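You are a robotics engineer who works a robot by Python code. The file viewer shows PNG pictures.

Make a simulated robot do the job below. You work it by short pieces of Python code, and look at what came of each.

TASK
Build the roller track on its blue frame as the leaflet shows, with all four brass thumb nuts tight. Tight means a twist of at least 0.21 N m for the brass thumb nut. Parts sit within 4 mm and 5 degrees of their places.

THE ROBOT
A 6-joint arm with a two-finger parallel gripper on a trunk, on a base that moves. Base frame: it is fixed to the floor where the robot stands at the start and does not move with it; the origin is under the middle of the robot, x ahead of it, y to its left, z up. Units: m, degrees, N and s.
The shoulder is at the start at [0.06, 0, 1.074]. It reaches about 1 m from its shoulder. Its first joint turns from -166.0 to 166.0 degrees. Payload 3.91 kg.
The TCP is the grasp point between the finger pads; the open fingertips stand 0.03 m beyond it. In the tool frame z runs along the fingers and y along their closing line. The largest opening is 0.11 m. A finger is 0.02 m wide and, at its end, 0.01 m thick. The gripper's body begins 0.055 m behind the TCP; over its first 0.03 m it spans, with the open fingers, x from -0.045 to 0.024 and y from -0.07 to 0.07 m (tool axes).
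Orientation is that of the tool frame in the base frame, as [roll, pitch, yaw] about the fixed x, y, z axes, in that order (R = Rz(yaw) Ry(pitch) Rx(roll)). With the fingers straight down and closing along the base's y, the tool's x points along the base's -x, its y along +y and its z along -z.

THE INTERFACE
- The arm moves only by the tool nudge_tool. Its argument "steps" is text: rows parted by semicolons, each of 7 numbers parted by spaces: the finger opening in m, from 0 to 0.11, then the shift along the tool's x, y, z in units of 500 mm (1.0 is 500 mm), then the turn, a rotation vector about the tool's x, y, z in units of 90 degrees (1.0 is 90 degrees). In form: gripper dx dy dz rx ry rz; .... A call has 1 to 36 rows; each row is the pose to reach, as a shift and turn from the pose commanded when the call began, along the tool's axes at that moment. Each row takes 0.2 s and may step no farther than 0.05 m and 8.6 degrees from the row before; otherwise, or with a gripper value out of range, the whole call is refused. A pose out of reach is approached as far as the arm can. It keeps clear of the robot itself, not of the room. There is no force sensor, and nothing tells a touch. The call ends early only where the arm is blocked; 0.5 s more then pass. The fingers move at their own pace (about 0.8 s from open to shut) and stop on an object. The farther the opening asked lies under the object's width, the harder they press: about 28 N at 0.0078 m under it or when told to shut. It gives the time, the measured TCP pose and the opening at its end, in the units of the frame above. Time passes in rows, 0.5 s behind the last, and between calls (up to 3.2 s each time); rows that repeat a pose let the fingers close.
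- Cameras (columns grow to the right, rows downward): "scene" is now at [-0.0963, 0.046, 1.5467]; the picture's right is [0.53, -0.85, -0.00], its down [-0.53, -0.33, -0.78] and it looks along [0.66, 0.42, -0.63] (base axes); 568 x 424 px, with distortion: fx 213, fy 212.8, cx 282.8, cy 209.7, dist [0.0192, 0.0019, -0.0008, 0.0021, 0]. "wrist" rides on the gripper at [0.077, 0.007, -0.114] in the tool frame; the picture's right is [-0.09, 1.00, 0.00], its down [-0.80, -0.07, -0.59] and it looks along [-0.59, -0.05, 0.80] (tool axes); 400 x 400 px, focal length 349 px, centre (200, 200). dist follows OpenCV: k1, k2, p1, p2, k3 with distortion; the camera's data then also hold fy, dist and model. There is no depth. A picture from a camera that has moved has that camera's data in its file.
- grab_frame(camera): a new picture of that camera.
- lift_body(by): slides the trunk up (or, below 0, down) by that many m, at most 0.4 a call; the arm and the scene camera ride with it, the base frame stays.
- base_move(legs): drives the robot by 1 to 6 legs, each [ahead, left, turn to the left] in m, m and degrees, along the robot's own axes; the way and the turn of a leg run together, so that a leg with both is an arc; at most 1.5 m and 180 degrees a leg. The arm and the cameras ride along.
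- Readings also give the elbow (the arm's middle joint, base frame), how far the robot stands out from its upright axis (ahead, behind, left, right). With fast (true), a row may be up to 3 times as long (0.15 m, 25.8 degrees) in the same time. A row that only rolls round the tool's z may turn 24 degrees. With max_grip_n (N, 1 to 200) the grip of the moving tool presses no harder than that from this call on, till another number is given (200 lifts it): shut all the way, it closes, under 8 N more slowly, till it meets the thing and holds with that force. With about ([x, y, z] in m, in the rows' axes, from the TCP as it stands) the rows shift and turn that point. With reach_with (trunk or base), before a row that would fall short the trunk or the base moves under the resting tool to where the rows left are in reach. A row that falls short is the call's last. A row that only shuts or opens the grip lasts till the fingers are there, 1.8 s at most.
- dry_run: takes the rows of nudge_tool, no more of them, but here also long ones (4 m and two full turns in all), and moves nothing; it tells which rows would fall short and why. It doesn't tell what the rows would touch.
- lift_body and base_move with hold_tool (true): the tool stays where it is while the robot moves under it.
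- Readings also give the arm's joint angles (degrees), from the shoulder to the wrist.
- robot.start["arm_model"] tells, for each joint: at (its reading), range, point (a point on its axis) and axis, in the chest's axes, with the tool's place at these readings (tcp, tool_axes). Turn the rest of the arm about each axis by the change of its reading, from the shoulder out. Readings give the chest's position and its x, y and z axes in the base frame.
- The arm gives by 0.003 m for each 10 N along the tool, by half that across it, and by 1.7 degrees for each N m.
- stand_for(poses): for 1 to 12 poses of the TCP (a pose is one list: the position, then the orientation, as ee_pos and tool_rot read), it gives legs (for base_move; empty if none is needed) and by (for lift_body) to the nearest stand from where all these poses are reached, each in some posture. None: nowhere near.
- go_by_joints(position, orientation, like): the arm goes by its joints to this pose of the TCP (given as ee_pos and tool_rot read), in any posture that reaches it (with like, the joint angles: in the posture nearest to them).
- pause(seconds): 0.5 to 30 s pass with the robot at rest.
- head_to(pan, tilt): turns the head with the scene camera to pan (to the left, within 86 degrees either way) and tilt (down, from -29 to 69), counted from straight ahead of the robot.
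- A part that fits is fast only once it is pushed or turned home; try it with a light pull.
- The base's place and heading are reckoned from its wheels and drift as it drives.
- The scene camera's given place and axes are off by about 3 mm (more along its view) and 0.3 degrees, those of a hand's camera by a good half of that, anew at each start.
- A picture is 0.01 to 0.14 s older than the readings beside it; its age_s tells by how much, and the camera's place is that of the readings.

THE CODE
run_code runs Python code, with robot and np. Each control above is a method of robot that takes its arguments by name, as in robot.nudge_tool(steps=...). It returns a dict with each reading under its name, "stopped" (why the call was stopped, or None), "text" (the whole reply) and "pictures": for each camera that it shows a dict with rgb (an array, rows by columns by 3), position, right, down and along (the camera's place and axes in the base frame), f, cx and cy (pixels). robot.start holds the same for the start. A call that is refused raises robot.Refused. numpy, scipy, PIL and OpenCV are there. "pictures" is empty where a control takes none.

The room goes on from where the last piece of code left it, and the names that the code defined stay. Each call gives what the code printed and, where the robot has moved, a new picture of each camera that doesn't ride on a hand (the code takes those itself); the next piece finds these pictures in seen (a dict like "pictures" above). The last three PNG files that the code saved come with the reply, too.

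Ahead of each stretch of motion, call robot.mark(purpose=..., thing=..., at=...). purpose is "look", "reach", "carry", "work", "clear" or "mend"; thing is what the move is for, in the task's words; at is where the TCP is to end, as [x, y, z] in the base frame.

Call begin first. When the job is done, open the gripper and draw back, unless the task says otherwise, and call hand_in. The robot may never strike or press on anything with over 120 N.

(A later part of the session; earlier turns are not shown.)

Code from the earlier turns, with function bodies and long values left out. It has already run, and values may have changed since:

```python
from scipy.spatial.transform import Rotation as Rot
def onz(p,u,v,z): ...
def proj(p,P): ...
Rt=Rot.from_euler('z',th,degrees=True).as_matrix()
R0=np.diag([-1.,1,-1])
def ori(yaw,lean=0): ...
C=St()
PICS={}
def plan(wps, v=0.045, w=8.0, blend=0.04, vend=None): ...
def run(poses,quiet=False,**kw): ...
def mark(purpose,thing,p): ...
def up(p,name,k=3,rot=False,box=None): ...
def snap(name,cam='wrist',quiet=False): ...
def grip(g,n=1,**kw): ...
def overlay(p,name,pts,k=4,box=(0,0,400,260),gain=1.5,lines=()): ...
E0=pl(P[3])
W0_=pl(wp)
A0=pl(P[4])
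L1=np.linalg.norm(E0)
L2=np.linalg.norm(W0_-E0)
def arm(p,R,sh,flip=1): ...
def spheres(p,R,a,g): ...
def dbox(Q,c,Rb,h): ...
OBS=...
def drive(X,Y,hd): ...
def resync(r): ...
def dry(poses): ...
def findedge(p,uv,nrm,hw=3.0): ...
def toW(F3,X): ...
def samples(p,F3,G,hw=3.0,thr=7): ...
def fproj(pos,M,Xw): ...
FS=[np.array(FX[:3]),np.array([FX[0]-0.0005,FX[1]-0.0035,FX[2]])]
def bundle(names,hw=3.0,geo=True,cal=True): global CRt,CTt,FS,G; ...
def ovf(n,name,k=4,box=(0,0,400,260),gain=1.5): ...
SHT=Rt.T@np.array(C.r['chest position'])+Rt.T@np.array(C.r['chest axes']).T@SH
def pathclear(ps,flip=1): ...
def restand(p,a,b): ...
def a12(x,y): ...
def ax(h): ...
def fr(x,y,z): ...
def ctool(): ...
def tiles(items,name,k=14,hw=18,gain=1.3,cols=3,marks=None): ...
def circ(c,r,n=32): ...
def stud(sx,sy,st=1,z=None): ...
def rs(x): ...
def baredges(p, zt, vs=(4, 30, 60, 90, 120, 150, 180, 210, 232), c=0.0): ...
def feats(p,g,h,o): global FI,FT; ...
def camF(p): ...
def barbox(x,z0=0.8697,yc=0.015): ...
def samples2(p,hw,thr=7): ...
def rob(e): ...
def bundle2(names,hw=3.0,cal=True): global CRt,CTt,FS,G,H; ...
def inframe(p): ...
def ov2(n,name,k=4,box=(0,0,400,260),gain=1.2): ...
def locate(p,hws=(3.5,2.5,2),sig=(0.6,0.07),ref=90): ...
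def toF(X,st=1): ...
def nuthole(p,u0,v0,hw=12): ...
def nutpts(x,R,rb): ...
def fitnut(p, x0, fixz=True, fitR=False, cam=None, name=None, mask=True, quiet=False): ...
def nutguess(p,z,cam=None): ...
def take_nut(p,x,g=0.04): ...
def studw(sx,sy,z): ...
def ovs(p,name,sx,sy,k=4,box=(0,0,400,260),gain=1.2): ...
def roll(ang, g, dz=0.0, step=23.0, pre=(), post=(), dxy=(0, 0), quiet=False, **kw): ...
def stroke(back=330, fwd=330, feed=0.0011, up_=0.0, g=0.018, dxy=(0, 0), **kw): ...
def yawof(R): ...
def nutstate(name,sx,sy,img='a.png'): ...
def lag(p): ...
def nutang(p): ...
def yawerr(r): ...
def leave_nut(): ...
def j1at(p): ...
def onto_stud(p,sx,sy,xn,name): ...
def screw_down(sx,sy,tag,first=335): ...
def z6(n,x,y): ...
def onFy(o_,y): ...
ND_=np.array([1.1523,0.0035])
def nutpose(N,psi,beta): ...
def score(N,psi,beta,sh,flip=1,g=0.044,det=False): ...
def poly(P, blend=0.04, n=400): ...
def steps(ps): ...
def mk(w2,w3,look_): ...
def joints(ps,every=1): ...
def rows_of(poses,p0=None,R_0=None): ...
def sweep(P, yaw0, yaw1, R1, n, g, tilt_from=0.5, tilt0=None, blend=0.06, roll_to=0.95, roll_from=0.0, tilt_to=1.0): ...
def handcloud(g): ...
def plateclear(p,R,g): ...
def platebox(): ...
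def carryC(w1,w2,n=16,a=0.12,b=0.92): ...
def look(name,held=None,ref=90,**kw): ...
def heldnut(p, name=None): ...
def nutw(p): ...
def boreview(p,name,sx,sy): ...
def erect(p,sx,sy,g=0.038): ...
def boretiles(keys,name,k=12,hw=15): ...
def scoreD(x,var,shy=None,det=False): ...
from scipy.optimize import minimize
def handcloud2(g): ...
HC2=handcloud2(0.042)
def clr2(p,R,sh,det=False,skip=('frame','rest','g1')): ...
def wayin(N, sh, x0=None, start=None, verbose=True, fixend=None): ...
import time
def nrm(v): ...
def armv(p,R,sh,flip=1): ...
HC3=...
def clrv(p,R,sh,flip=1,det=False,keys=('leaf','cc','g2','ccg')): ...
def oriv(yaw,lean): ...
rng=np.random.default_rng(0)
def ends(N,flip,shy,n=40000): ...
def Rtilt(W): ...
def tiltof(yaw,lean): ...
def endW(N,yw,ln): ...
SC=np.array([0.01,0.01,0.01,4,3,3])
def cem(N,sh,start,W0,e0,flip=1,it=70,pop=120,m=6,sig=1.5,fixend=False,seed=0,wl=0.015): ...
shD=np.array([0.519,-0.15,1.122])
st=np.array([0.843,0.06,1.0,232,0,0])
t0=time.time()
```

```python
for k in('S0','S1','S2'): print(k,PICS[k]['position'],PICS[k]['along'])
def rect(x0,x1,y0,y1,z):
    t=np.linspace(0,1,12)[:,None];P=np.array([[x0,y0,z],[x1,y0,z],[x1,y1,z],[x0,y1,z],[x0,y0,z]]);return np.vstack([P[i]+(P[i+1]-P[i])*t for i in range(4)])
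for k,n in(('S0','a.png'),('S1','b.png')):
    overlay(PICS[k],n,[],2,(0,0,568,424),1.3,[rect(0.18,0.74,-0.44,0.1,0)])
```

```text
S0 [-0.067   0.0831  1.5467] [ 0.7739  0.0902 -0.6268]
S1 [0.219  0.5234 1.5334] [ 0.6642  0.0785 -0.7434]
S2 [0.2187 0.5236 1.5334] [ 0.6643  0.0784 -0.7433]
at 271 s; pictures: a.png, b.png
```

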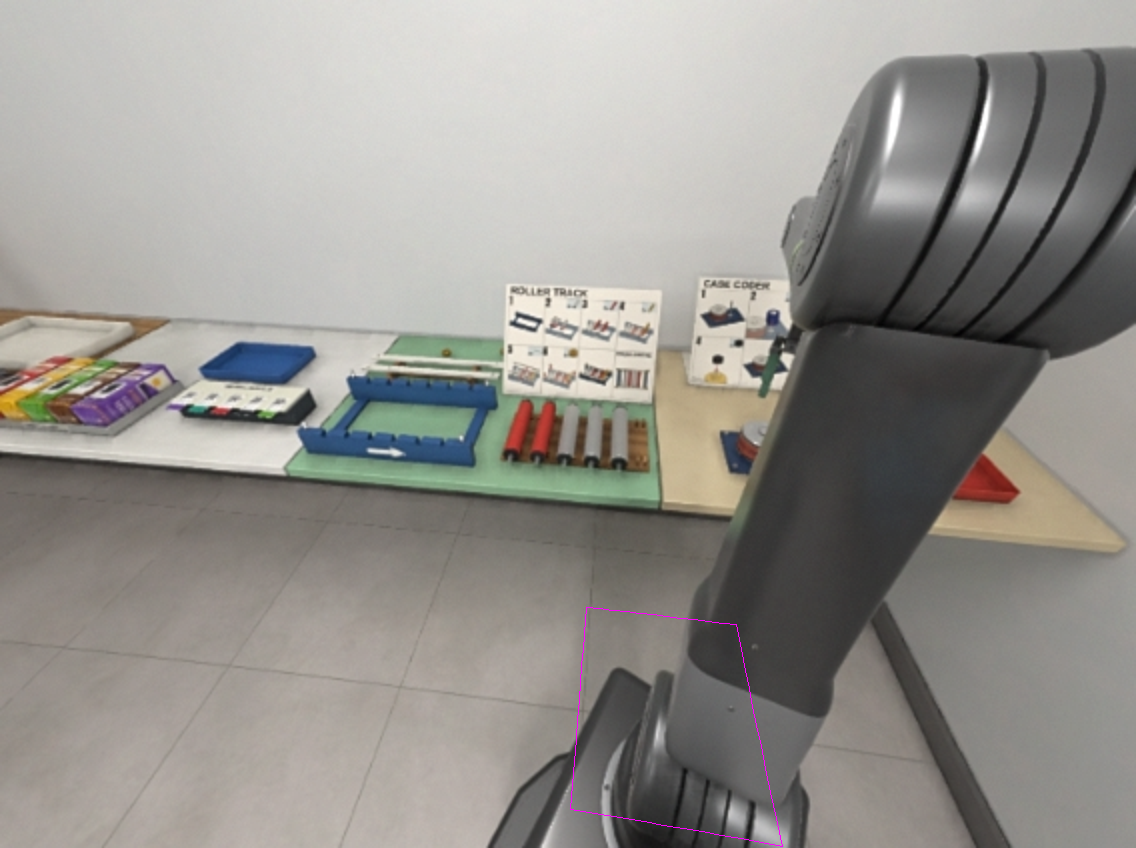

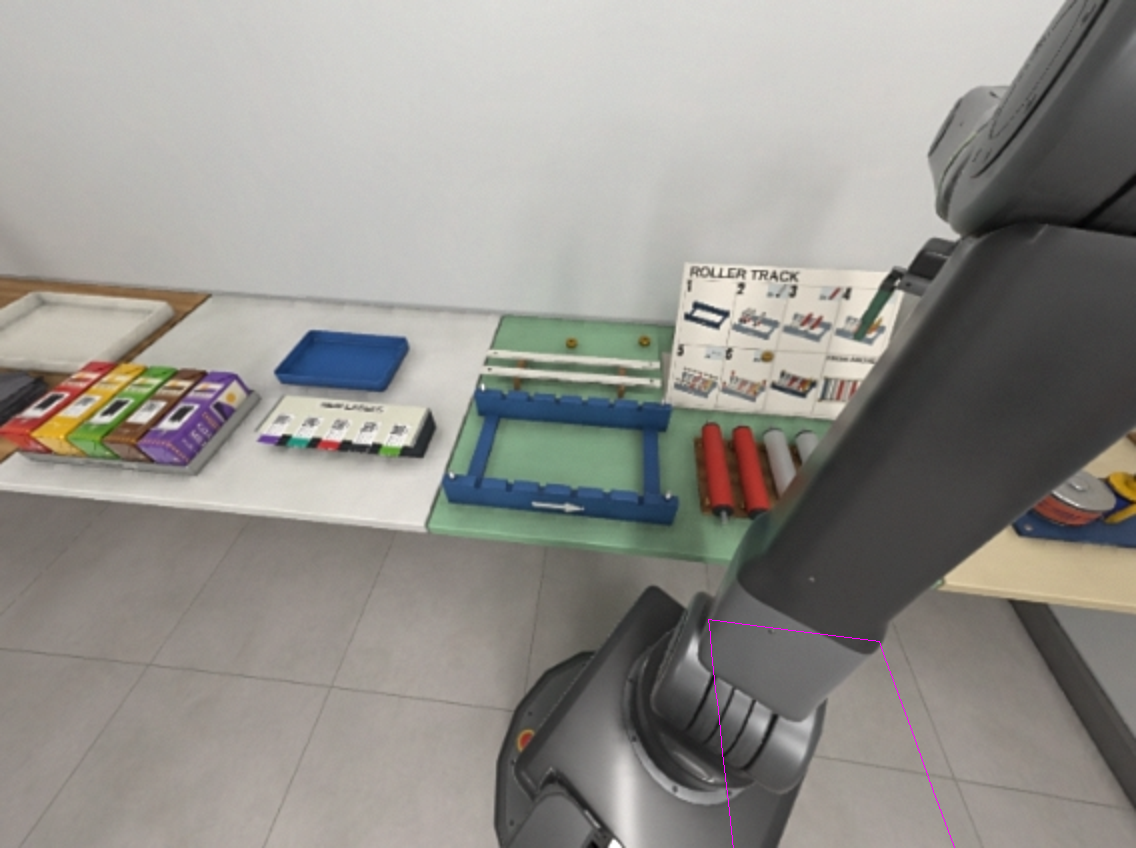

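```python
def line(X,z,y0,y1): return np.c_[np.full(20,X),np.linspace(y0,y1,20),np.full(20,z)]
L_=[line(0.563,0.8363,-0.045,0.15),line(0.563,0.8363,-0.4,-0.055)]
uv=proj(PICS['S0'],np.array([0.563,-0.05,0.8363]))[0].astype(int);overlay(PICS['S0'],'a.png',[],12,(uv[0]-40,uv[1]-25,uv[0]+40,uv[1]+20),1.2,L_)
s=PICS['S68'];uv=proj(s,np.array([0.563,-0.05,0.8363]))[0].astype(int);overlay(s,'b.png',[],12,(uv[0]-40,uv[1]-30,uv[0]+50,uv[1]+35),1.5,L_)
```

```text
at 271 s; pictures: a.png, b.png
```

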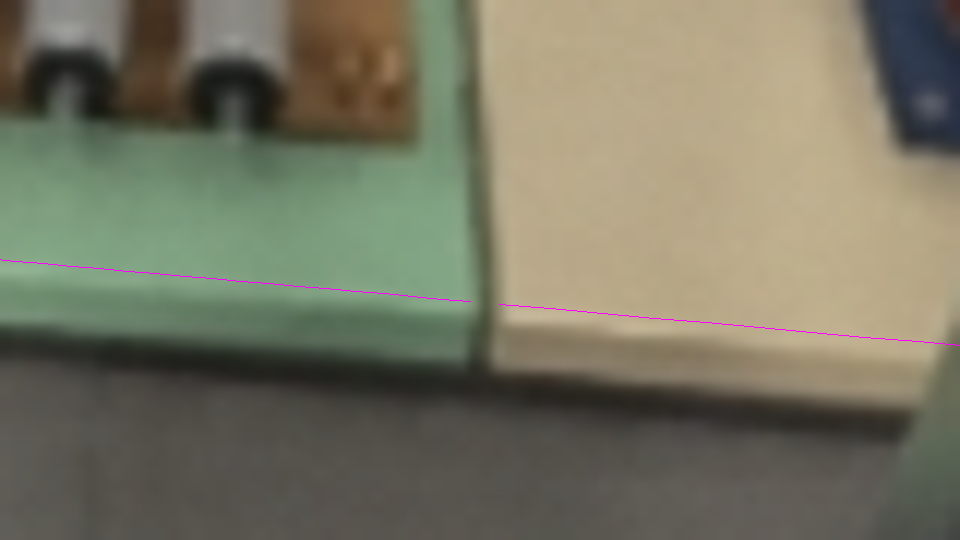

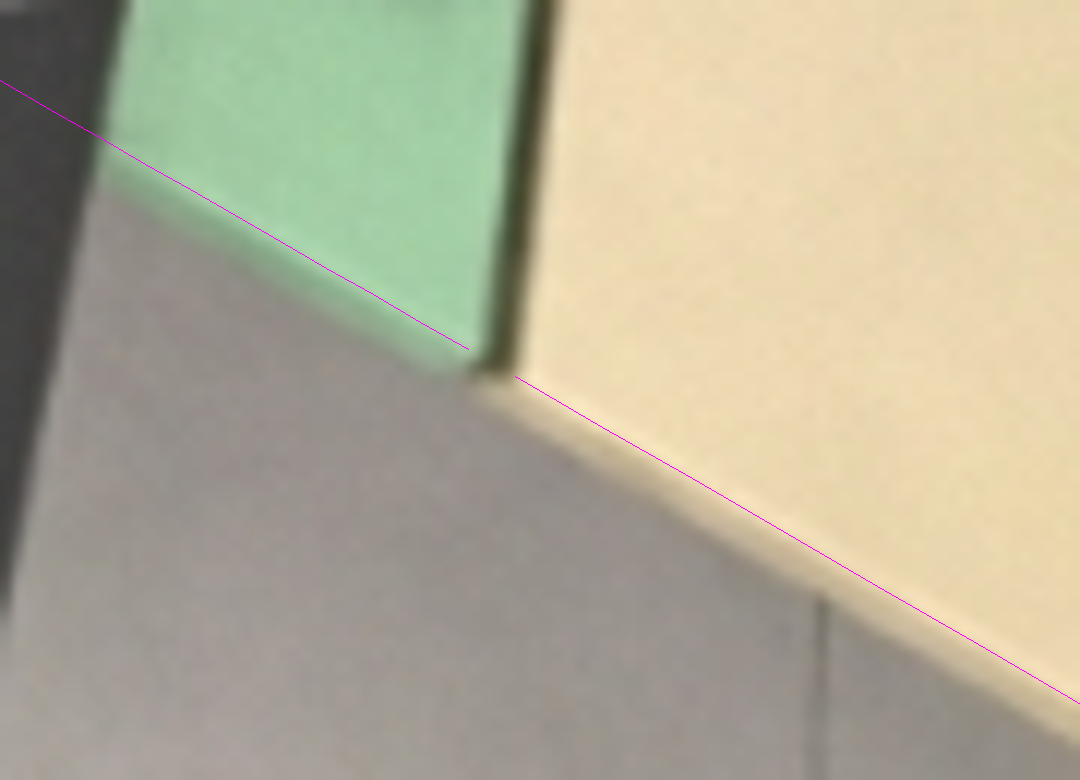

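```python
y0=yawof(C.R)%360;print(y0)
mark('clear','brass thumb nut',[0.85,0.385,1.02])
ps=[(C.p.copy(),C.R.copy(),0.038)]+plan([(C.p+[0,0,0.045],ori(y0+3),0.04,0.025),([0.85,0.385,1.025],ori(y0+15),0.042,0.03)],blend=0.02)
ps=[(a,R,max(g,0.038)) for a,R,g in ps];steps(ps);print([round(plateclear(a,R,g)*1000) for a,R,g in ps])
run(ps);p=look('W69',None,yawof(C.R)-FS[1][2]);ovs(p,'a.png',1,-1,3,(0,0,400,260),1.3)
mark('reach','brass thumb nut',[0.848,0.055,1.025])
r=drive(0.4585,-0.14,0.9);resync(r)
chp_=Rt.T@np.array(r['chest position']);chR_=Rt.T@np.array(r['chest axes']).T;SHT1=SHT.copy();SHT=chp_+chR_@np.array([0.06,0,0]);print(SHT)
s=snap('S70','scene')
```

```text
232.343878526941
[(0, 0.0, 'r'), (10, 0.7, 'r'), (21, 1.4, 'r'), (21, 3.0, 'r'), (22, 6.6, 'r'), (11, 3.3, 'r')]
[12, 12, 13, 19, 37, 48]
t 273.1 stop None cmd [0.85  0.385 1.025] err mm [-0.0906  0.1735  0.3   ] deg [ 0.05 -0.13 -0.12] w 0.0413 J [-39.5, 28.4, 0.0, 107.3, 0.0, 44.0, 152.7] chz 1.1217
W69 tool-cmd mm [0.2949 0.5453 0.2549] deg [ 0.09 -0.14 -0.  ] | parts [array([-0.1,  0.2,  0.3]), array([-0.8,  2. ,  1.3]), array([ 1.8, -0.5, -0.8])]
locate n 33 shift [-0.11  0.09 -0.05  0.01  0.01  0.01] sd [0.25 0.25 0.48 0.07 0.06 0.06] in frame mm [ 116.71 -200.01 1025.2 ] rot [ 0.09 -0.13  0.01]
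leg [-0.0074 -0.3304  0.    ] -0.028228891659468736
{'stopped': None, 't': 275.4, 'ee_pos': [0.7387, 0.4142, 1.025], 'tool_rot': [-180.0, -0.2, 93.1], 'gripper_width': 0.0413, 'joint angles': [-39.5, 28.5, 0.0, 107.4, 0.0, 43.9, 152.7], 'robot x, y, heading': [0.4737, 0.0673, 26.4], 'chest position': [0.4711, 0.071, 1.1211]}
base (array([ 0.4563, -0.1438,  0.    ]), np.float64(0.8282288916594673))
resync [0.8451 0.0548 1.025 ] [0.8442 0.0551 1.0245]
[ 0.5156 -0.1385  1.1211]
at 275 s; pictures: scene, a.png
```

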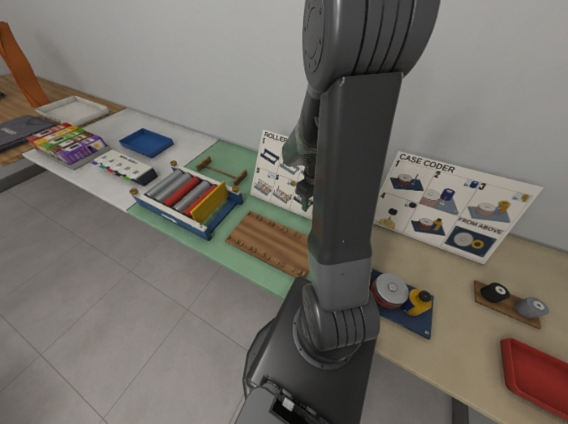

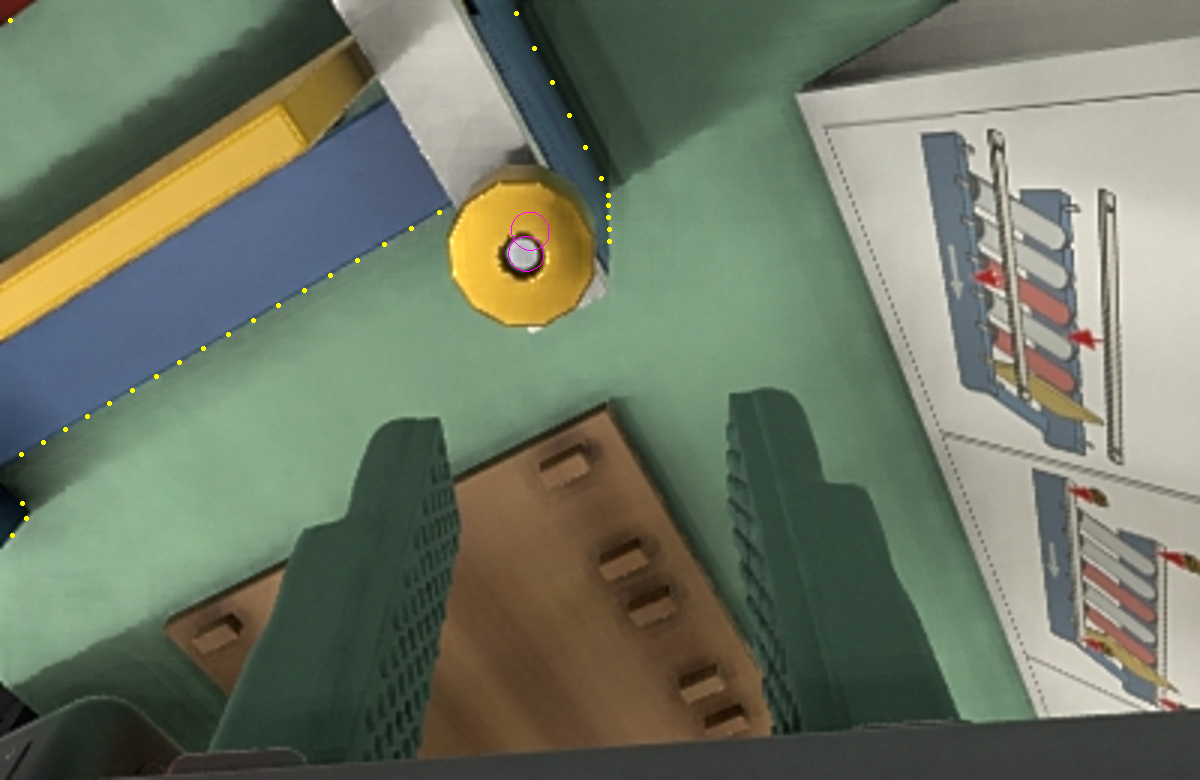

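```python
def outline(k):
    c,Rb,h=OBS[k];P=np.array([c+Rb@(h*[0,a,b]) for a,b in((-1,-1),(1,-1),(1,1),(-1,1),(-1,-1))]);t=np.linspace(0,1,12)[:,None]
    return np.vstack([P[i]+(P[i+1]-P[i])*t for i in range(4)])
print(outline('leaf')[::12],outline('cc')[::12])
w=snap('W70')
LL=[outline('leaf'),outline('cc')]
overlay(PICS['S68'],'a.png',[],8,(400,165,530,280),1.2,LL);overlay(PICS['S70'],'b.png',[],4,(245,115,560,280),1.2,LL);overlay(w,'c.png',[],3,(0,0,400,260),1.2,[LL[0][:24]])
```

```text
[[ 0.909  -0.046   0.8355]
 [ 0.909   0.38    0.8355]
 [ 1.062   0.38    1.1005]
 [ 1.062  -0.046   1.1005]] [[ 1.0205 -0.585   0.8345]
 [ 1.0205 -0.155   0.8345]
 [ 1.1735 -0.155   1.0995]
 [ 1.1735 -0.585   1.0995]]
W70 tool-cmd mm [ 1.1144  0.1324 -0.2264] deg [ 0.02  0.   -0.02] | parts [array([ 0.5, -0.2,  0.3]), array([-0.5,  0.2, -0.3]), array([ 3.3,  0.4, -0.7])]
at 275 s; pictures: a.png, b.png, c.png
```

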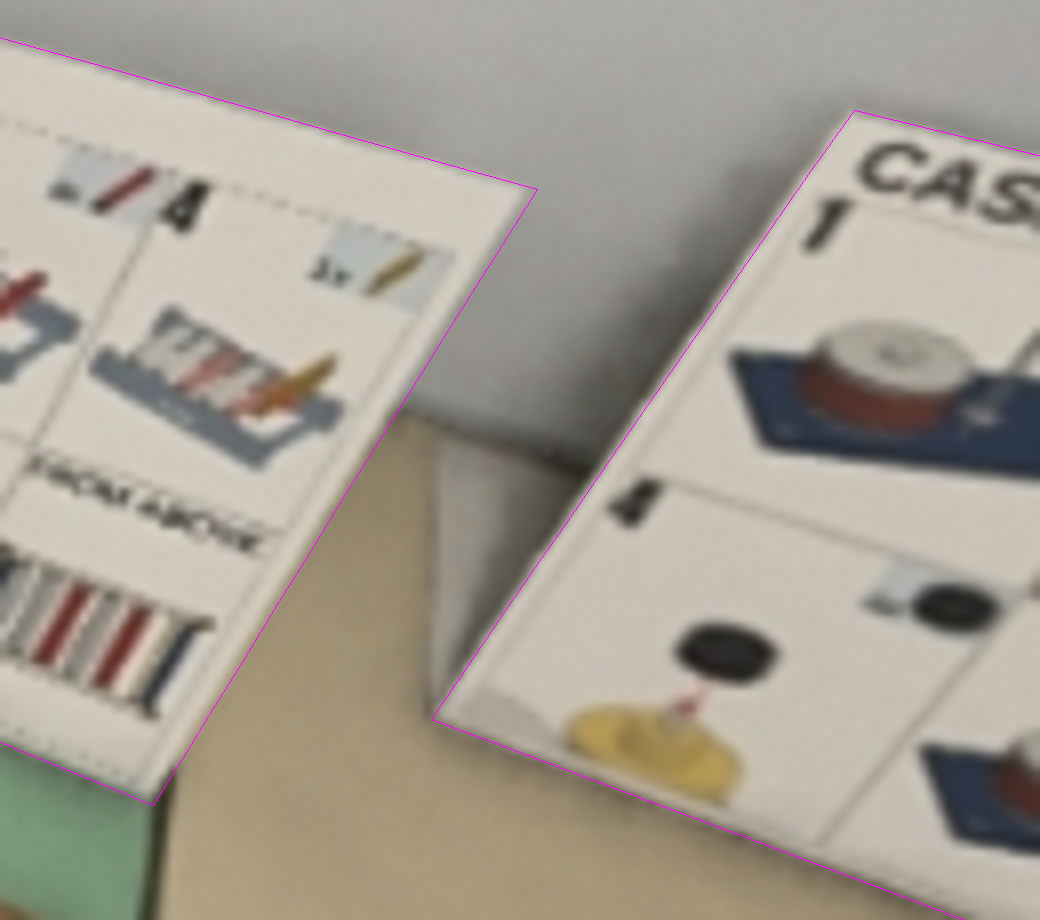

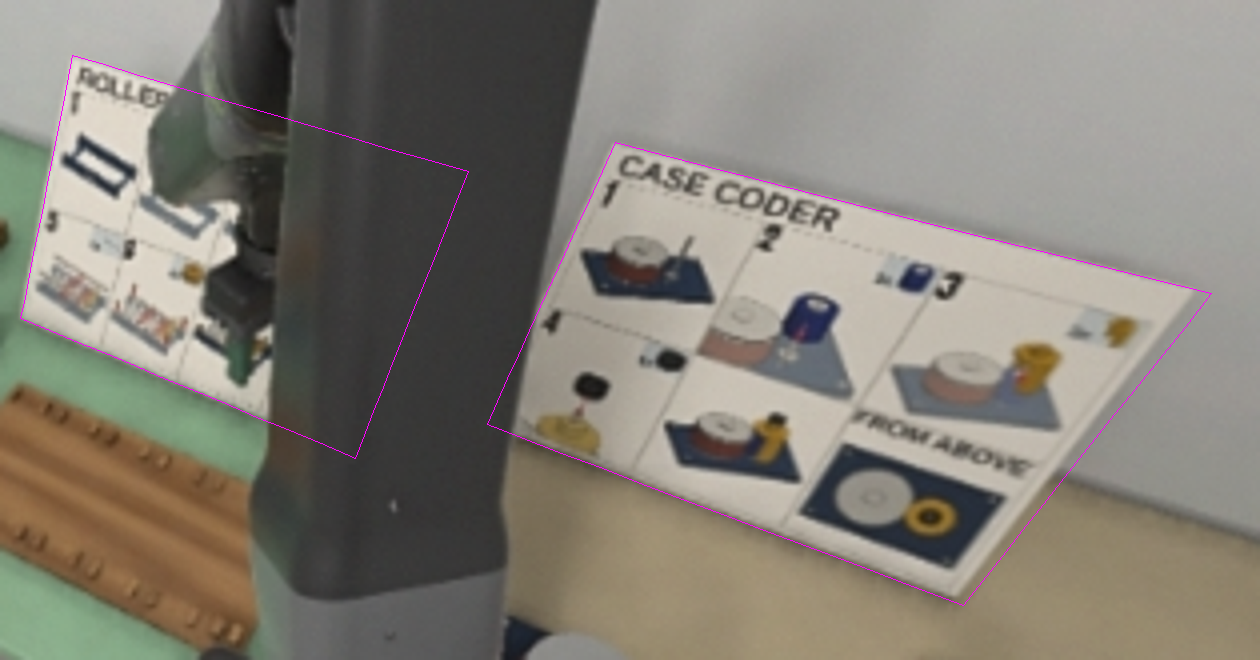

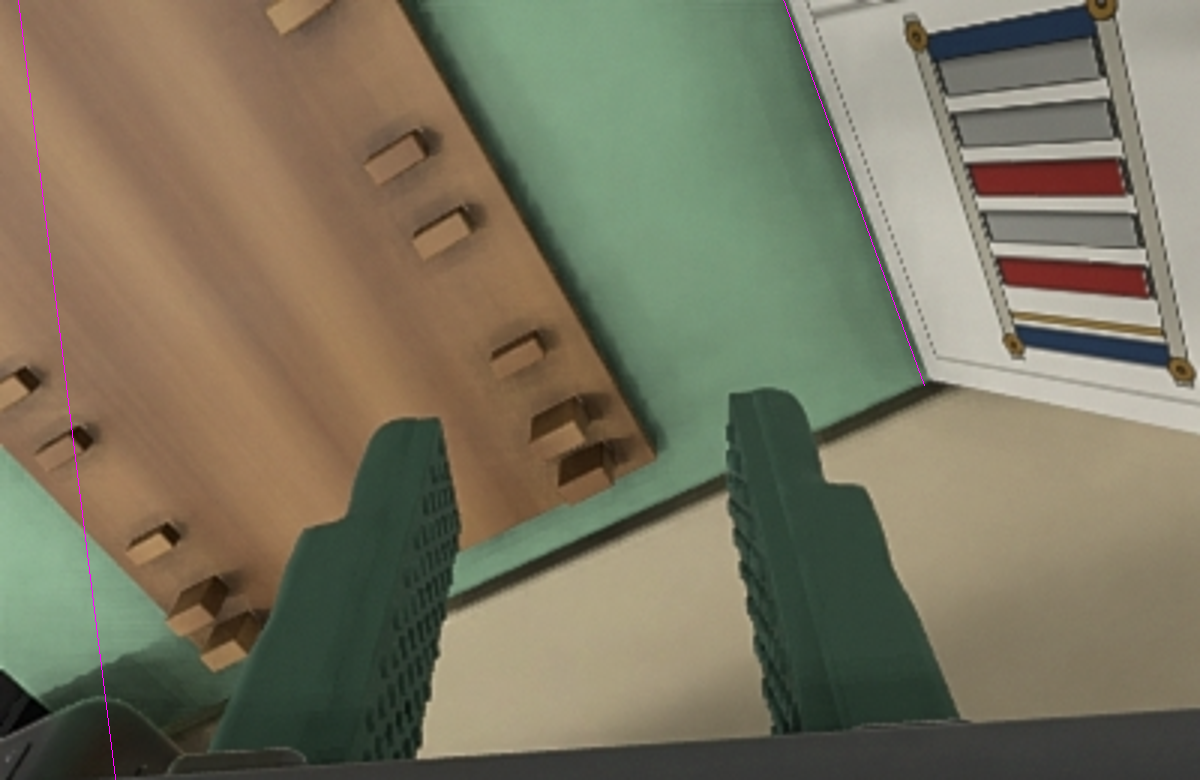

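```python
def armover(s,name,box,k=8,p=None,R=None):
    p=C.p if p is None else p;R=C.R if R is None else R
    a=arm(p,R,SHT);S=spheres(p,R,a,0.042);S=S[S[:,3]>0][4:];LL=[]
    for c in S:
        d=nrm(c[:3]-s['position']);u=nrm(np.cross(d,[0,0,1]));v=np.cross(d,u);t=np.linspace(0,2*np.pi,30)[:,None];LL.append(c[:3]+c[3]*(u*np.cos(t)+v*np.sin(t)))
    overlay(s,name,HC3@R.T+p,k,box,1.8,LL)
armover(PICS['S70'],'a.png',(265,90,345,225),8)
st=np.r_[C.p,yawof(C.R)%360,0,0];print(st)
W0=[np.r_[1.145,-0.015,0.91,244,33,-28],np.r_[1.131,-0.049,0.988,280,24,-3],np.r_[1.063,-0.108,1.07,284,10,-6],np.r_[0.955,-0.08,1.04,265,4,-3]]
Wc=cem(ND_,SHT,st,W0,(228,-46.5),it=110,pop=120,sig=1.0,wl=0.04)
```

```text
[  0.8447   0.0549   1.0247 247.5546   0.       0.    ]
[[  1.143  -0.006   0.864 227.422  34.57  -31.763]
 [  1.156  -0.014   0.922 244.229  36.914 -32.551]
 [  1.135  -0.05    0.954 276.164  18.244  -0.097]
 [  1.075  -0.103   1.095 296.988  12.658   2.607]
 [  0.953  -0.087   1.048 261.556   6.157  -2.317]
 [  0.845   0.055   1.025 247.555   0.      0.   ]] end [227.4224 -46.9465] cost -14.4
[('g2', 21), ('leaf', 22), ('leaf', 23), ('leaf', 24), ('cc', 26), ('cc', 27), ('cc', 26), ('leaf', 26), ('leaf', 26), ('cc', 26), ('leaf', 24), ('leaf', 24), ('wall', 23), ('leaf', 24), ('cc', 23), ('leaf', 28), ('cc', 32), ('cc', 37), ('leaf', 49), ('leaf', 40), ('leaf', 34), ('leaf', 31), ('leaf', 31), ('leaf', 36), ('leaf', 44), ('leaf', 42), ('leaf', 54), ('g2', 47), ('g2', 27), ('g2', 26)]
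at 275 s; pictures: a.png
```

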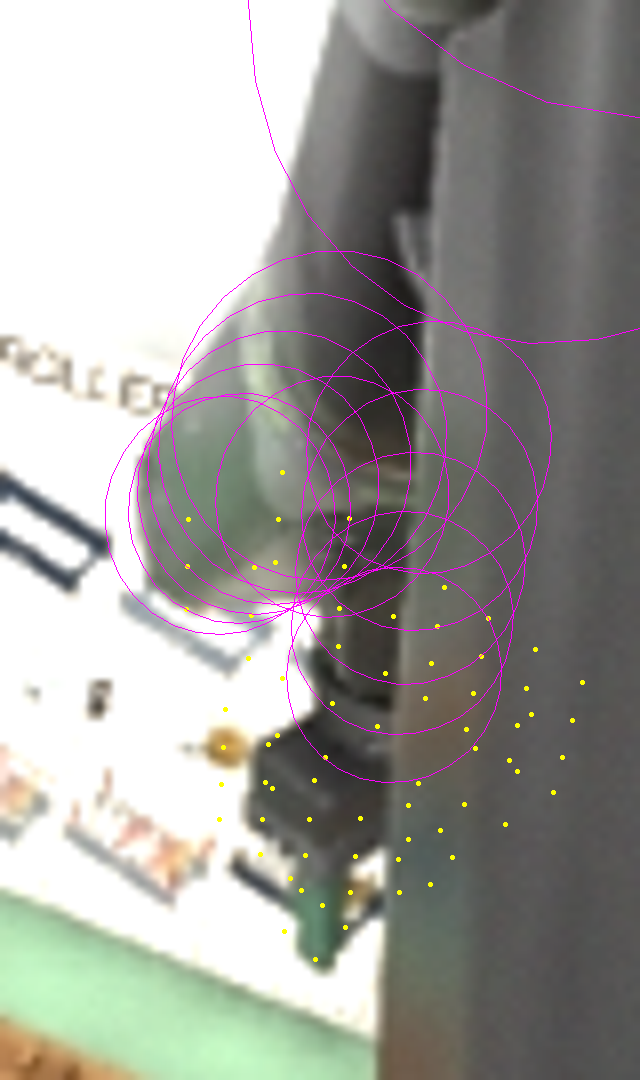

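```python
from scipy.interpolate import BSpline
def bmat(K,n):
    kn=np.r_[[0]*3,np.linspace(0,1,K-2),[1]*3];return BSpline.design_matrix(np.linspace(0,1,n),kn,3).toarray()
def cem2(W0,sh,it=90,pop=120,sig=0.8,n=40,seed=0,ws=0.004,wl=0.04,keys=('leaf','cc','g2','ccg'),extra=None,cap=35):
    rng=np.random.default_rng(seed);W0=np.array(W0);K=len(W0);B=bmat(K,n);mu=(W0[1:-1]/SC).ravel();Cv=np.eye(len(mu))*sig**2
    ways=lambda X:np.concatenate([np.tile(W0[0],(len(X),1,1)),X.reshape(len(X),K-2,6)*SC,np.tile(W0[-1],(len(X),1,1))],1)
    def cost(X):
        W=ways(X);S=np.einsum('nk,pkd->pnd',B,W);F=S.reshape(-1,6);c=clrv(F[:,:3],Rtilt(F),sh,keys=keys).reshape(len(X),-1)*1000
        L=np.linalg.norm(np.diff(S,axis=1)/SC,axis=2).sum(1);D2=(np.diff(W/SC,2,axis=1)**2).sum((1,2))
        return 2*np.log(np.exp(-np.clip(c,-60,cap)/2).sum(1))+wl*L+ws*D2+np.maximum(0,0.02-(W[:,1:,2].min(1)-W[:,0,2]))*1000+(0 if extra is None else extra(W,S))
    best=(1e9,mu)
    for i in range(it):
        X=rng.multivariate_normal(mu,Cv,pop);X[0]=mu;c=cost(X);o=np.argsort(c)[:pop//5];w=np.log(len(o)+.5)-np.log(np.arange(1,len(o)+1));w/=w.sum()
        if c[o[0]]<best[0]: best=(c[o[0]],X[o[0]])
        d=X[o]-mu;Cv=0.75*Cv+0.25*(d.T*w)@d+1e-4*np.eye(len(mu));mu=mu+w@d
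    W=ways(best[1][None])[0];S=B@W;d=clrv(S[:,:3],Rtilt(S),sh,1,True,keys=keys);ks=list(d);A=np.array([d[k] for k in ks])
    print(W.round(3),'cost %.1f'%best[0]);print([(ks[j],int(A[j,i]*1000)) for i,j in enumerate(A.argmin(0))]);return W
ED=endW(ND_,np.array([227.5]),np.array([-46.]))[0]
Wd=cem2([ED,np.r_[1.146,-0.010,0.895,235,36,-32],np.r_[1.146,-0.03,0.94,255,29,-18],np.r_[1.128,-0.065,0.99,283,17,0],np.r_[1.065,-0.108,1.085,290,10,0],np.r_[0.95,-0.08,1.05,262,4,-2],st],SHT,it=120)
S=bmat(7,21)@Wd;print(S.round(3))
```

```text
[[  1.144  -0.006   0.864 227.5    33.915 -31.077]
 [  1.151  -0.017   0.909 244.967  37.833 -33.588]
 [  1.166  -0.034   0.952 271.412  24.947 -15.911]
 [  1.124  -0.077   1.024 287.645  12.903  -3.239]
 [  1.036  -0.111   1.073 280.986   7.539   0.336]
 [  0.934  -0.066   1.07  264.637   3.309   0.589]
 [  0.845   0.055   1.025 247.555   0.      0.   ]] cost -11.7
[('leaf', 16), ('leaf', 22), ('leaf', 24), ('cc', 24), ('leaf', 24), ('cc', 23), ('cc', 23), ('leaf', 23), ('leaf', 24), ('cc', 25), ('leaf', 25), ('leaf', 23), ('leaf', 22), ('wall', 22), ('cc', 23), ('cc', 22), ('leaf', 23), ('leaf', 24), ('leaf', 24), ('leaf', 26), ('leaf', 28), ('leaf', 27), ('cc', 27), ('cc', 28), ('leaf', 27), ('leaf', 28), ('leaf', 31), ('leaf', 31), ('leaf', 29), ('leaf', 30), ('leaf', 30), ('leaf', 27), ('leaf', 25), ('leaf', 27), ('leaf', 34), ('leaf', 47), ('leaf', 61), ('g2', 41), ('g2', 24), ('g2', 45)]
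[[  1.144  -0.006   0.864 227.5    33.915 -31.077]
 [  1.148  -0.012   0.889 237.473  35.115 -31.331]
 [  1.152  -0.019   0.908 246.445  34.384 -29.517]
 [  1.155  -0.025   0.925 254.43   32.278 -26.29 ]
 [  1.156  -0.031   0.94  261.445  29.352 -22.305]
 [  1.155  -0.037   0.953 267.506  26.161 -18.219]
 [  1.152  -0.044   0.967 272.628  23.169 -14.57 ]
 [  1.146  -0.052   0.981 276.817  20.463 -11.438]
 [  1.138  -0.06    0.994 280.078  18.039  -8.783]
 [  1.128  -0.068   1.007 282.414  15.891  -6.568]
 [  1.116  -0.076   1.02  283.83   14.016  -4.756]
 [  1.102  -0.083   1.032 284.336  12.399  -3.305]
 [  1.086  -0.089   1.042 283.967  10.987  -2.171]
 [  1.068  -0.094   1.051 282.763   9.72   -1.306]
 [  1.048  -0.096   1.059 280.763   8.537  -0.664]
 [  1.025  -0.094   1.064 278.009   7.375  -0.197]
 [  1.     -0.088   1.067 274.486   6.176   0.133]
 [  0.97   -0.074   1.067 269.964   4.889   0.327]
 [  0.935  -0.048   1.06  264.157   3.463   0.375]
 [  0.894  -0.006   1.047 256.783   1.85    0.269]
 [  0.845   0.055   1.025 247.555   0.      0.   ]]
at 275 s; pictures: none, as the robot has not moved
```

```python
def timed(S,g,vfun,w=6.5,ease=(2,2)):
    # S: dense path (n,6); rows at an even pace
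    R=Rot.from_matrix(Rtilt(S));da=np.degrees((R[:-1].inv()*R[1:]).magnitude());dp=np.linalg.norm(np.diff(S[:,:3],axis=0),axis=1)
    v=np.array([vfun(x) for x in S[:-1]]);T=np.r_[0,np.cumsum(np.maximum(dp/v,da/w))]
    sp=lambda n:np.clip(np.minimum((np.arange(n)+.7)/ease[0],(n-np.arange(n)-.3)/ease[1]),0,1)
    n=1
    while sp(n).sum()<T[-1]: n+=1
    ts=np.cumsum(sp(n))/sp(n).sum()*T[-1];Q=np.array([np.interp(ts,T,S[:,k]) for k in range(6)]).T
    return [(q[:3],r_,g) for q,r_ in zip(Q,Rtilt(Q))]
def chk(ps,**kw):
    d=clrv(np.array([x[0] for x in ps]),np.array([x[1] for x in ps]),SHT,1,True,**kw);ks=list(d);A=np.array([d[k] for k in ks]);print([(ks[j],int(A[j,i]*1000)) for i,j in enumerate(A.argmin(0))])
Wd[0]=endW(ND_,np.array([227.5]),np.array([-47.]))[0];SD=bmat(7,201)@Wd
ps=timed(SD[18:][::-1],0.042,lambda x:np.interp(x[0],[0.95,1.13],[0.04,0.02]));steps(ps);chk(ps);joints(ps,3);dry(ps)
mark('reach','brass thumb nut',Wd[0,:3]);run(ps);p=snap('W71');up(p,'a.png',3);s=snap('S71','scene');up(s,'b.png',6,box=(320,110,440,250))
```

```text
[(14, 1.5, ''), (33, 3.8, ''), (39, 4.6, ''), (39, 4.9, ''), (39, 5.2, ''), (37, 5.3, ''), (34, 4.9, ''), (30, 4.0, ''), (27, 3.1, ''), (25, 2.3, ''), (23, 2.3, ''), (21, 2.8, ''), (20, 3.7, ''), (20, 5.0, ''), (19, 6.2, ''), (15, 6.4, ''), (13, 6.4, ''), (12, 6.4, ''), (13, 6.4, ''), (12, 5.4, ''), (5, 2.2, '')]
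[('g2', 36), ('g2', 24), ('g2', 43), ('leaf', 56), ('leaf', 36), ('leaf', 25), ('leaf', 30), ('leaf', 30), ('leaf', 28), ('cc', 28), ('leaf', 27), ('leaf', 24), ('leaf', 23), ('wall', 23), ('leaf', 22), ('cc', 25), ('cc', 25), ('leaf', 24), ('cc', 23), ('cc', 23), ('cc', 24)]
0 [-37.  28. 107.   0.  45. 149.] 0.0000
3 [-21.  28.  99.   4.  52. 117.] 0.0000
6 [-9. 36. 83.  8. 59. 89.] 0.0000
9 [-7. 46. 71. 13. 60. 77.] 0.0000
12 [-7. 52. 67. 20. 53. 75.] 0.0000
15 [-6. 56. 68. 37. 41. 73.] 0.0000
18 [-3. 59. 71. 63. 34. 63.] 0.0000
20 [-2. 61. 72. 72. 33. 60.] 0.0000
every row is in reach
t 280.0 stop None cmd [ 1.1512 -0.0174  0.9047] err mm [1.8306 0.0127 0.6622] deg [-0.25  0.04 -0.19] w 0.0413 J [-2.5, 60.7, 0.0, 72.2, 72.1, 32.6, 59.8] chz 1.1208
W71 tool-cmd mm [ 1.8263 -0.496   0.2873] deg [-0.22  0.05 -0.16] | parts [array([1.8, 0. , 0.7]), array([ 1.1, -1.3,  0.1]), array([ 2.5, -0.2,  0.1])]
at 280 s; pictures: scene, a.png, b.png
```

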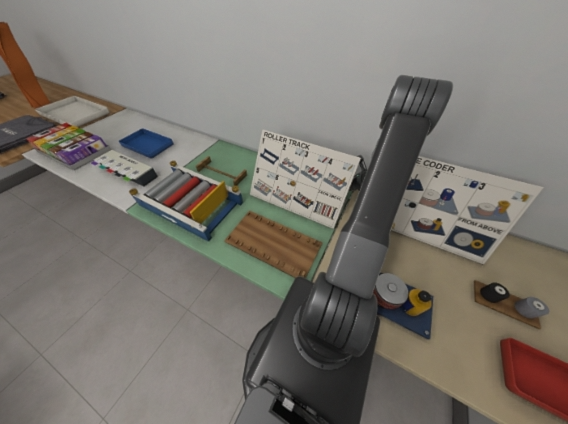

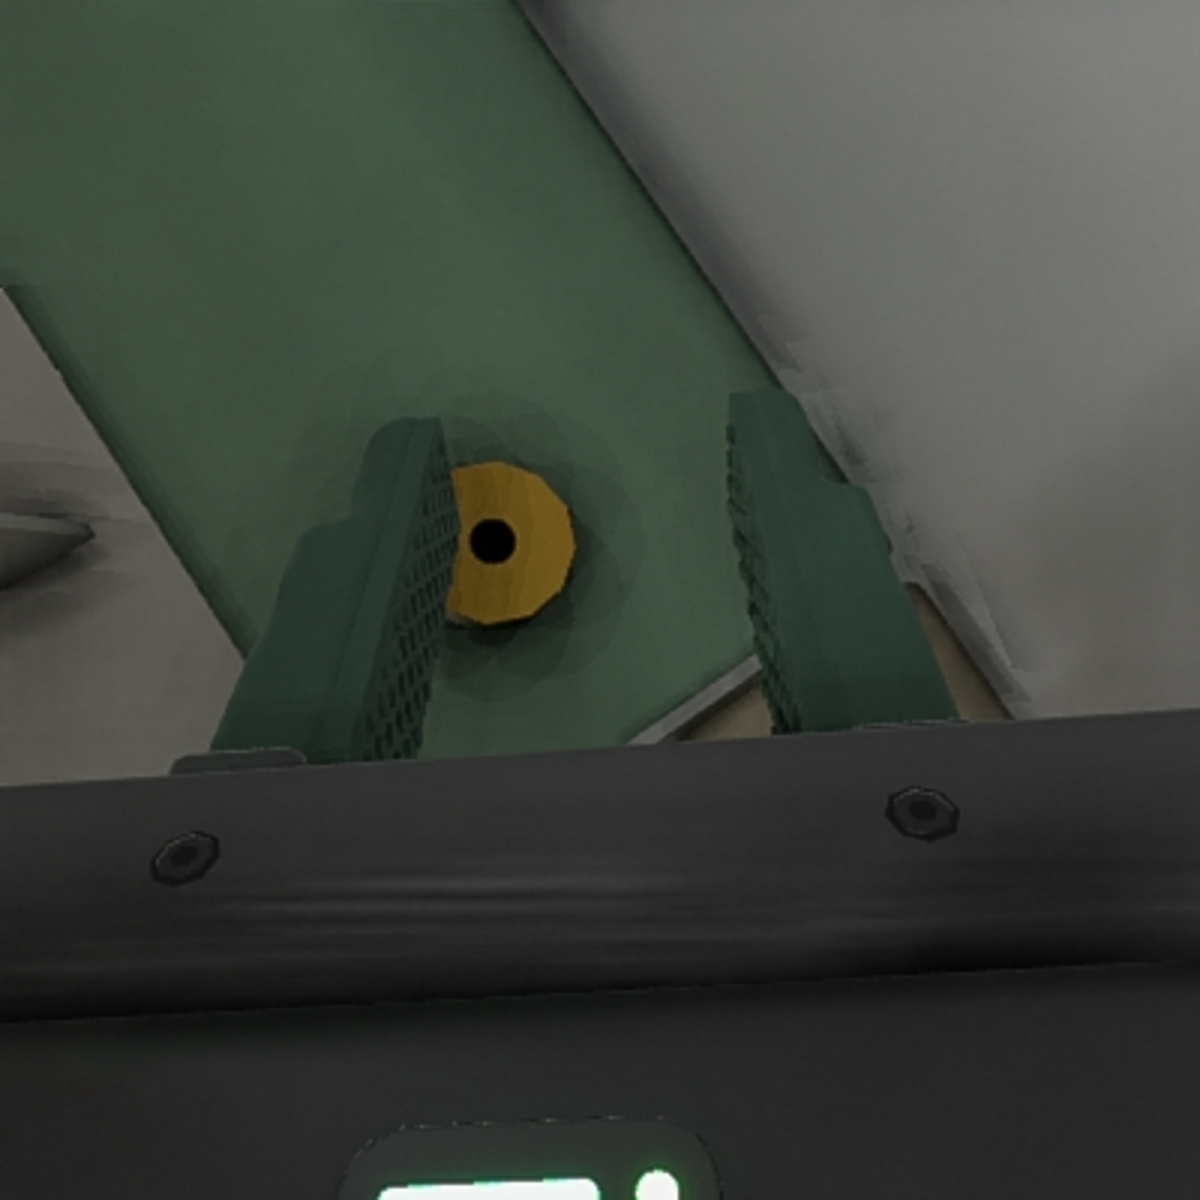

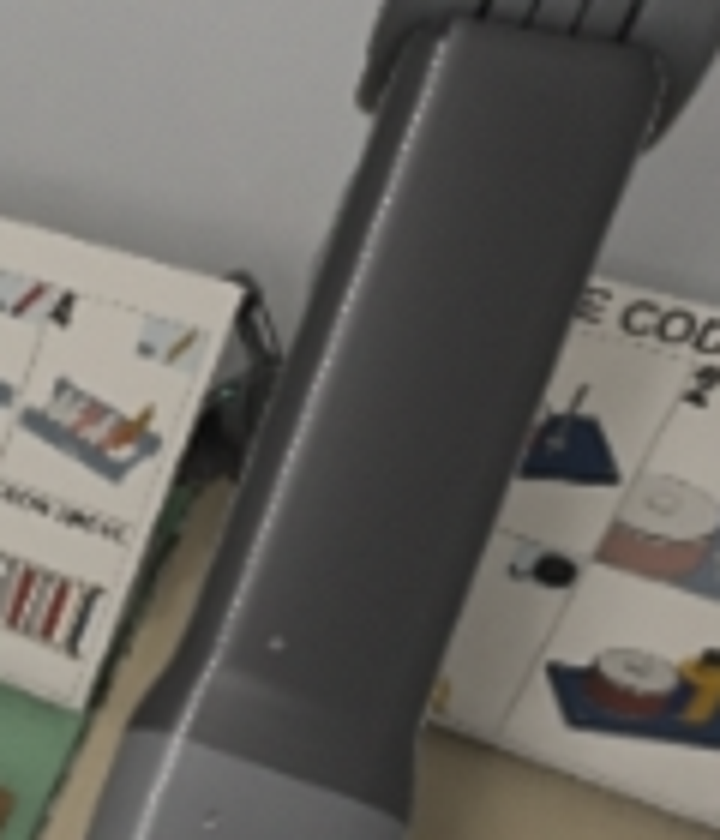

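```python
p=PICS['W71'];x0=onz(p,492/3,541/3,0.8522);print(x0,'gusset tip',onz(p,93/3,533/3,0.839),'foot',onz(p,8/3,288/3,0.839),'wall',onz(p,640/3,180/3,0.8363))
x=fitnut(p,x0,cam=p,mask=False,name='a.png');N=x[:2].copy()
e=p['tool'][0]-C.p
for yw in(224,227.5,231):
    for ln in(-45,-47,-49):
        E=endW(N,np.array([yw]),np.array([float(ln)]));d=clrv(E[:,:3],Rtilt(E),SHT,1,True);print(yw,ln,{k:int(v[0]*1000) for k,v in d.items() if v[0]<0.035})
```

```text
[1.1521 0.0007 0.8522] gusset tip [1.0927 0.0431 0.839 ] foot [1.1032 0.0924 0.839 ] wall [1.2234 0.0526 0.8363]
nut mm [1152.45    0.39  852.2 ] flat 8.6 deg R,rb [14.8  4.5] cost 0.21 n 55
224 -45 {'leaf': 11, 'cc': 32, 'g2': 22, 'table': 31, 'j5': 30}
224 -47 {'leaf': 21, 'cc': 23, 'g2': 21, 'table': 28, 'j5': 33}
224 -49 {'leaf': 30, 'cc': 14, 'g2': 21, 'table': 25}
227.5 -45 {'leaf': 15, 'cc': 26, 'g2': 23, 'table': 31}
227.5 -47 {'leaf': 24, 'cc': 18, 'g2': 23, 'table': 28}
227.5 -49 {'leaf': 32, 'cc': 9, 'g2': 23, 'table': 25}
231 -45 {'leaf': 18, 'cc': 19, 'g2': 25, 'table': 31}
231 -47 {'leaf': 26, 'cc': 12, 'g2': 25, 'table': 28}
231 -49 {'cc': 4, 'g2': 26, 'table': 25}
at 280 s; pictures: a.png
```

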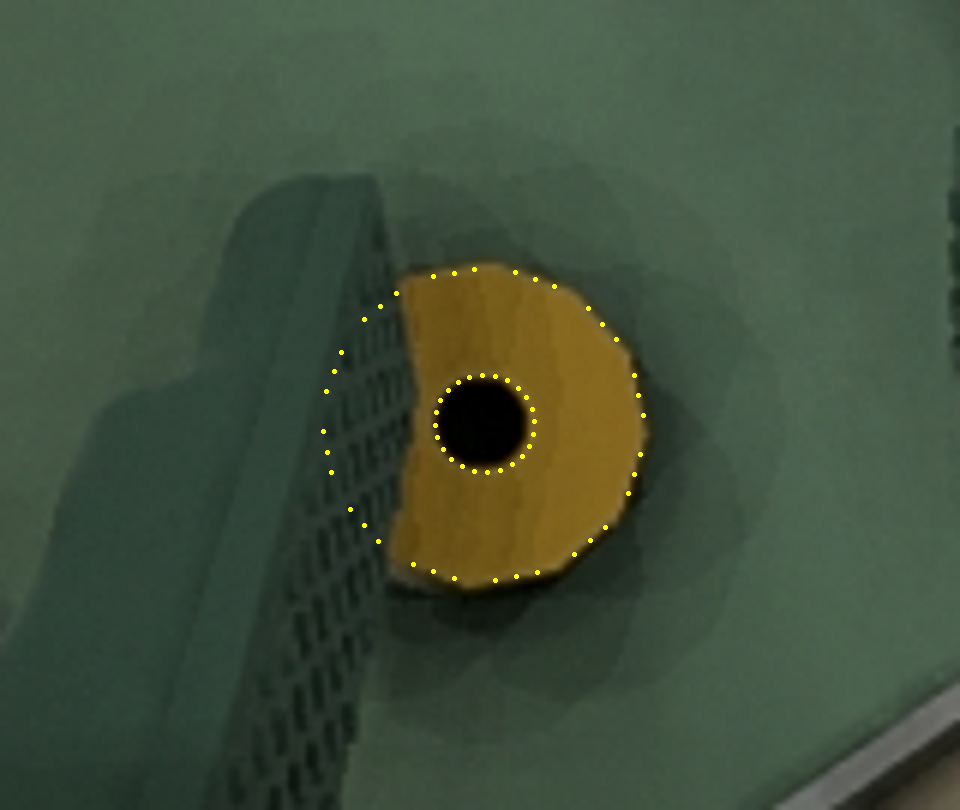

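```python
OBS['g2']=(np.array([1.025,0.042,0.92]),OBS['g2'][1],np.array([0.07,0.005,0.11]))
E=endW(N,np.array([225.]),np.array([-47.]))[0];E[:3]-=e*[0.7,0.7,0.5];cur=SD[18].copy();print(E,cur)
def fingergap(ps):
    o=[]
    for a,R,g in ps:
        F=np.array([[x_,sg*(g/2+t),z_] for sg in(1,-1) for t in(0,0.01) for x_ in np.linspace(-.01,.01,5) for z_ in np.linspace(0,0.026,6)])@R.T+a+e*0.7
        q=np.c_[np.hypot(*(F[:,:2]-N).T)-0.015,F[:,2]-0.8522];o.append(round(float((np.linalg.norm(np.maximum(q,0),axis=1)+np.minimum(q.max(1),0)).min())*1000,1))
    return o
for dy,dt in((4,0),(8,0)):
    M1=E+[0.0,-0.001,0.022,dy,0,0];M0=E+[0,0,0.01,0,0,0]
    Sx=bmat(4,60)@np.array([cur,M1,M0,E]);ps=timed(Sx,0.042,lambda x:0.009,w=5.5,ease=(1.3,2));steps(ps);chk(ps);print(fingergap(ps))
```

```text
[  1.1419  -0.0086   0.8637 225.      33.234  -33.234 ] [  1.1512  -0.0174   0.9047 244.7298  34.8516 -30.1907]
[(4, 2.5, ''), (8, 4.7, ''), (8, 4.3, ''), (8, 3.6, ''), (8, 2.5, ''), (7, 1.0, ''), (3, 0.1, 'r')]
[('leaf', 23), ('leaf', 21), ('leaf', 20), ('g2', 20), ('g2', 18), ('g2', 17), ('g2', 17)]
[19.5, 15.1, 9.1, 4.6, 5.5, 6.0, 6.0]
[(4, 2.0, ''), (8, 3.9, ''), (8, 4.0, ''), (8, 3.9, ''), (8, 3.3, ''), (6, 1.6, ''), (3, 0.2, 'r')]
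[('leaf', 23), ('leaf', 21), ('leaf', 20), ('g2', 20), ('g2', 18), ('g2', 17), ('g2', 17)]
[19.2, 14.6, 8.5, 4.1, 5.3, 6.0, 6.0]
at 280 s; pictures: none, as the robot has not moved
```

```python
M1=E+[0.0,-0.001,0.023,3,0,0];M0=E+[0,0,0.012,0,0,0]
SDn=bmat(4,60)@np.array([cur,M1,M0,E]);ps=timed(SDn,0.042,lambda x:0.009,w=5.5,ease=(1.3,2));chk(ps);print(fingergap(ps));dry(ps)
mark('reach','brass thumb nut',E[:3]);run(ps)
p=snap('W72');xa=fitnut(p,np.r_[N,0.8522],cam=p,mask=False)
d=p['tool'][1].T@(xa[:3]-p['tool'][0]);print('nut top in tool',d*1000,'tool',p['tool'][0]);assert abs(d[1])<0.002
grip(0.018);p=snap('W73');xb=fitnut(p,np.r_[N,0.8522],cam=p,mask=False,name='a.png')
NT=p['tool'][1].T@(xb[:3]-p['tool'][0]);NU=p['tool'][1].T@np.array([0,0,1.]);print(NT*1000,NU);up(p,'b.png',2)
```

```text
[('leaf', 23), ('leaf', 21), ('leaf', 20), ('g2', 19), ('g2', 18), ('g2', 17), ('g2', 17)]
[19.8, 15.9, 9.9, 5.1, 5.6, 6.0, 6.0]
every row is in reach
t 282.2 stop None cmd [ 1.1419 -0.0086  0.8637] err mm [ 1.949  -0.7605  0.3982] deg [ 0.09 -0.19  0.15] w 0.0413 J [-2.5, 64.8, 0.0, 73.7, 85.3, 29.4, 63.9] chz 1.1208
W72 tool-cmd mm [ 2.1709 -1.1614  0.1587] deg [ 0.1  -0.19  0.17] | parts [array([ 1.9, -0.8,  0.4]), array([ 0.9, -0.9, -0.1]), array([ 3.7, -1.9,  0.1])]
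nut mm [1152.47   -0.28  852.2 ] flat 9.1 deg R,rb [14.8  4.5] cost 0.28 n 60
nut top in tool [ 0.0396 -0.6991 17.203 ] tool [ 1.144  -0.0097  0.8639]
t 283.0 stop None cmd [ 1.1419 -0.0086  0.8637] err mm [1.1648 0.6125 0.9982] deg [ 0.09 -0.19  0.15] w 0.0288 J [-2.6, 64.7, 0.0, 73.8, 85.2, 29.3, 64.1] chz 1.1208
W73 tool-cmd mm [ 1.4197 -0.1757  0.7207] deg [ 0.07 -0.13  0.18] | parts [array([1.2, 0.6, 1. ]), array([ 0.3, -0.2,  0.3]), array([ 2.8, -0.9,  0.8])]
nut mm [1152.05    0.56  852.2 ] flat 10.0 deg R,rb [14.8  4.5] cost 0.28 n 60
[-0.267  -0.3505 17.6792] [ 0.733   0.0007 -0.6802]
at 283 s; pictures: scene, a.png, b.png
```

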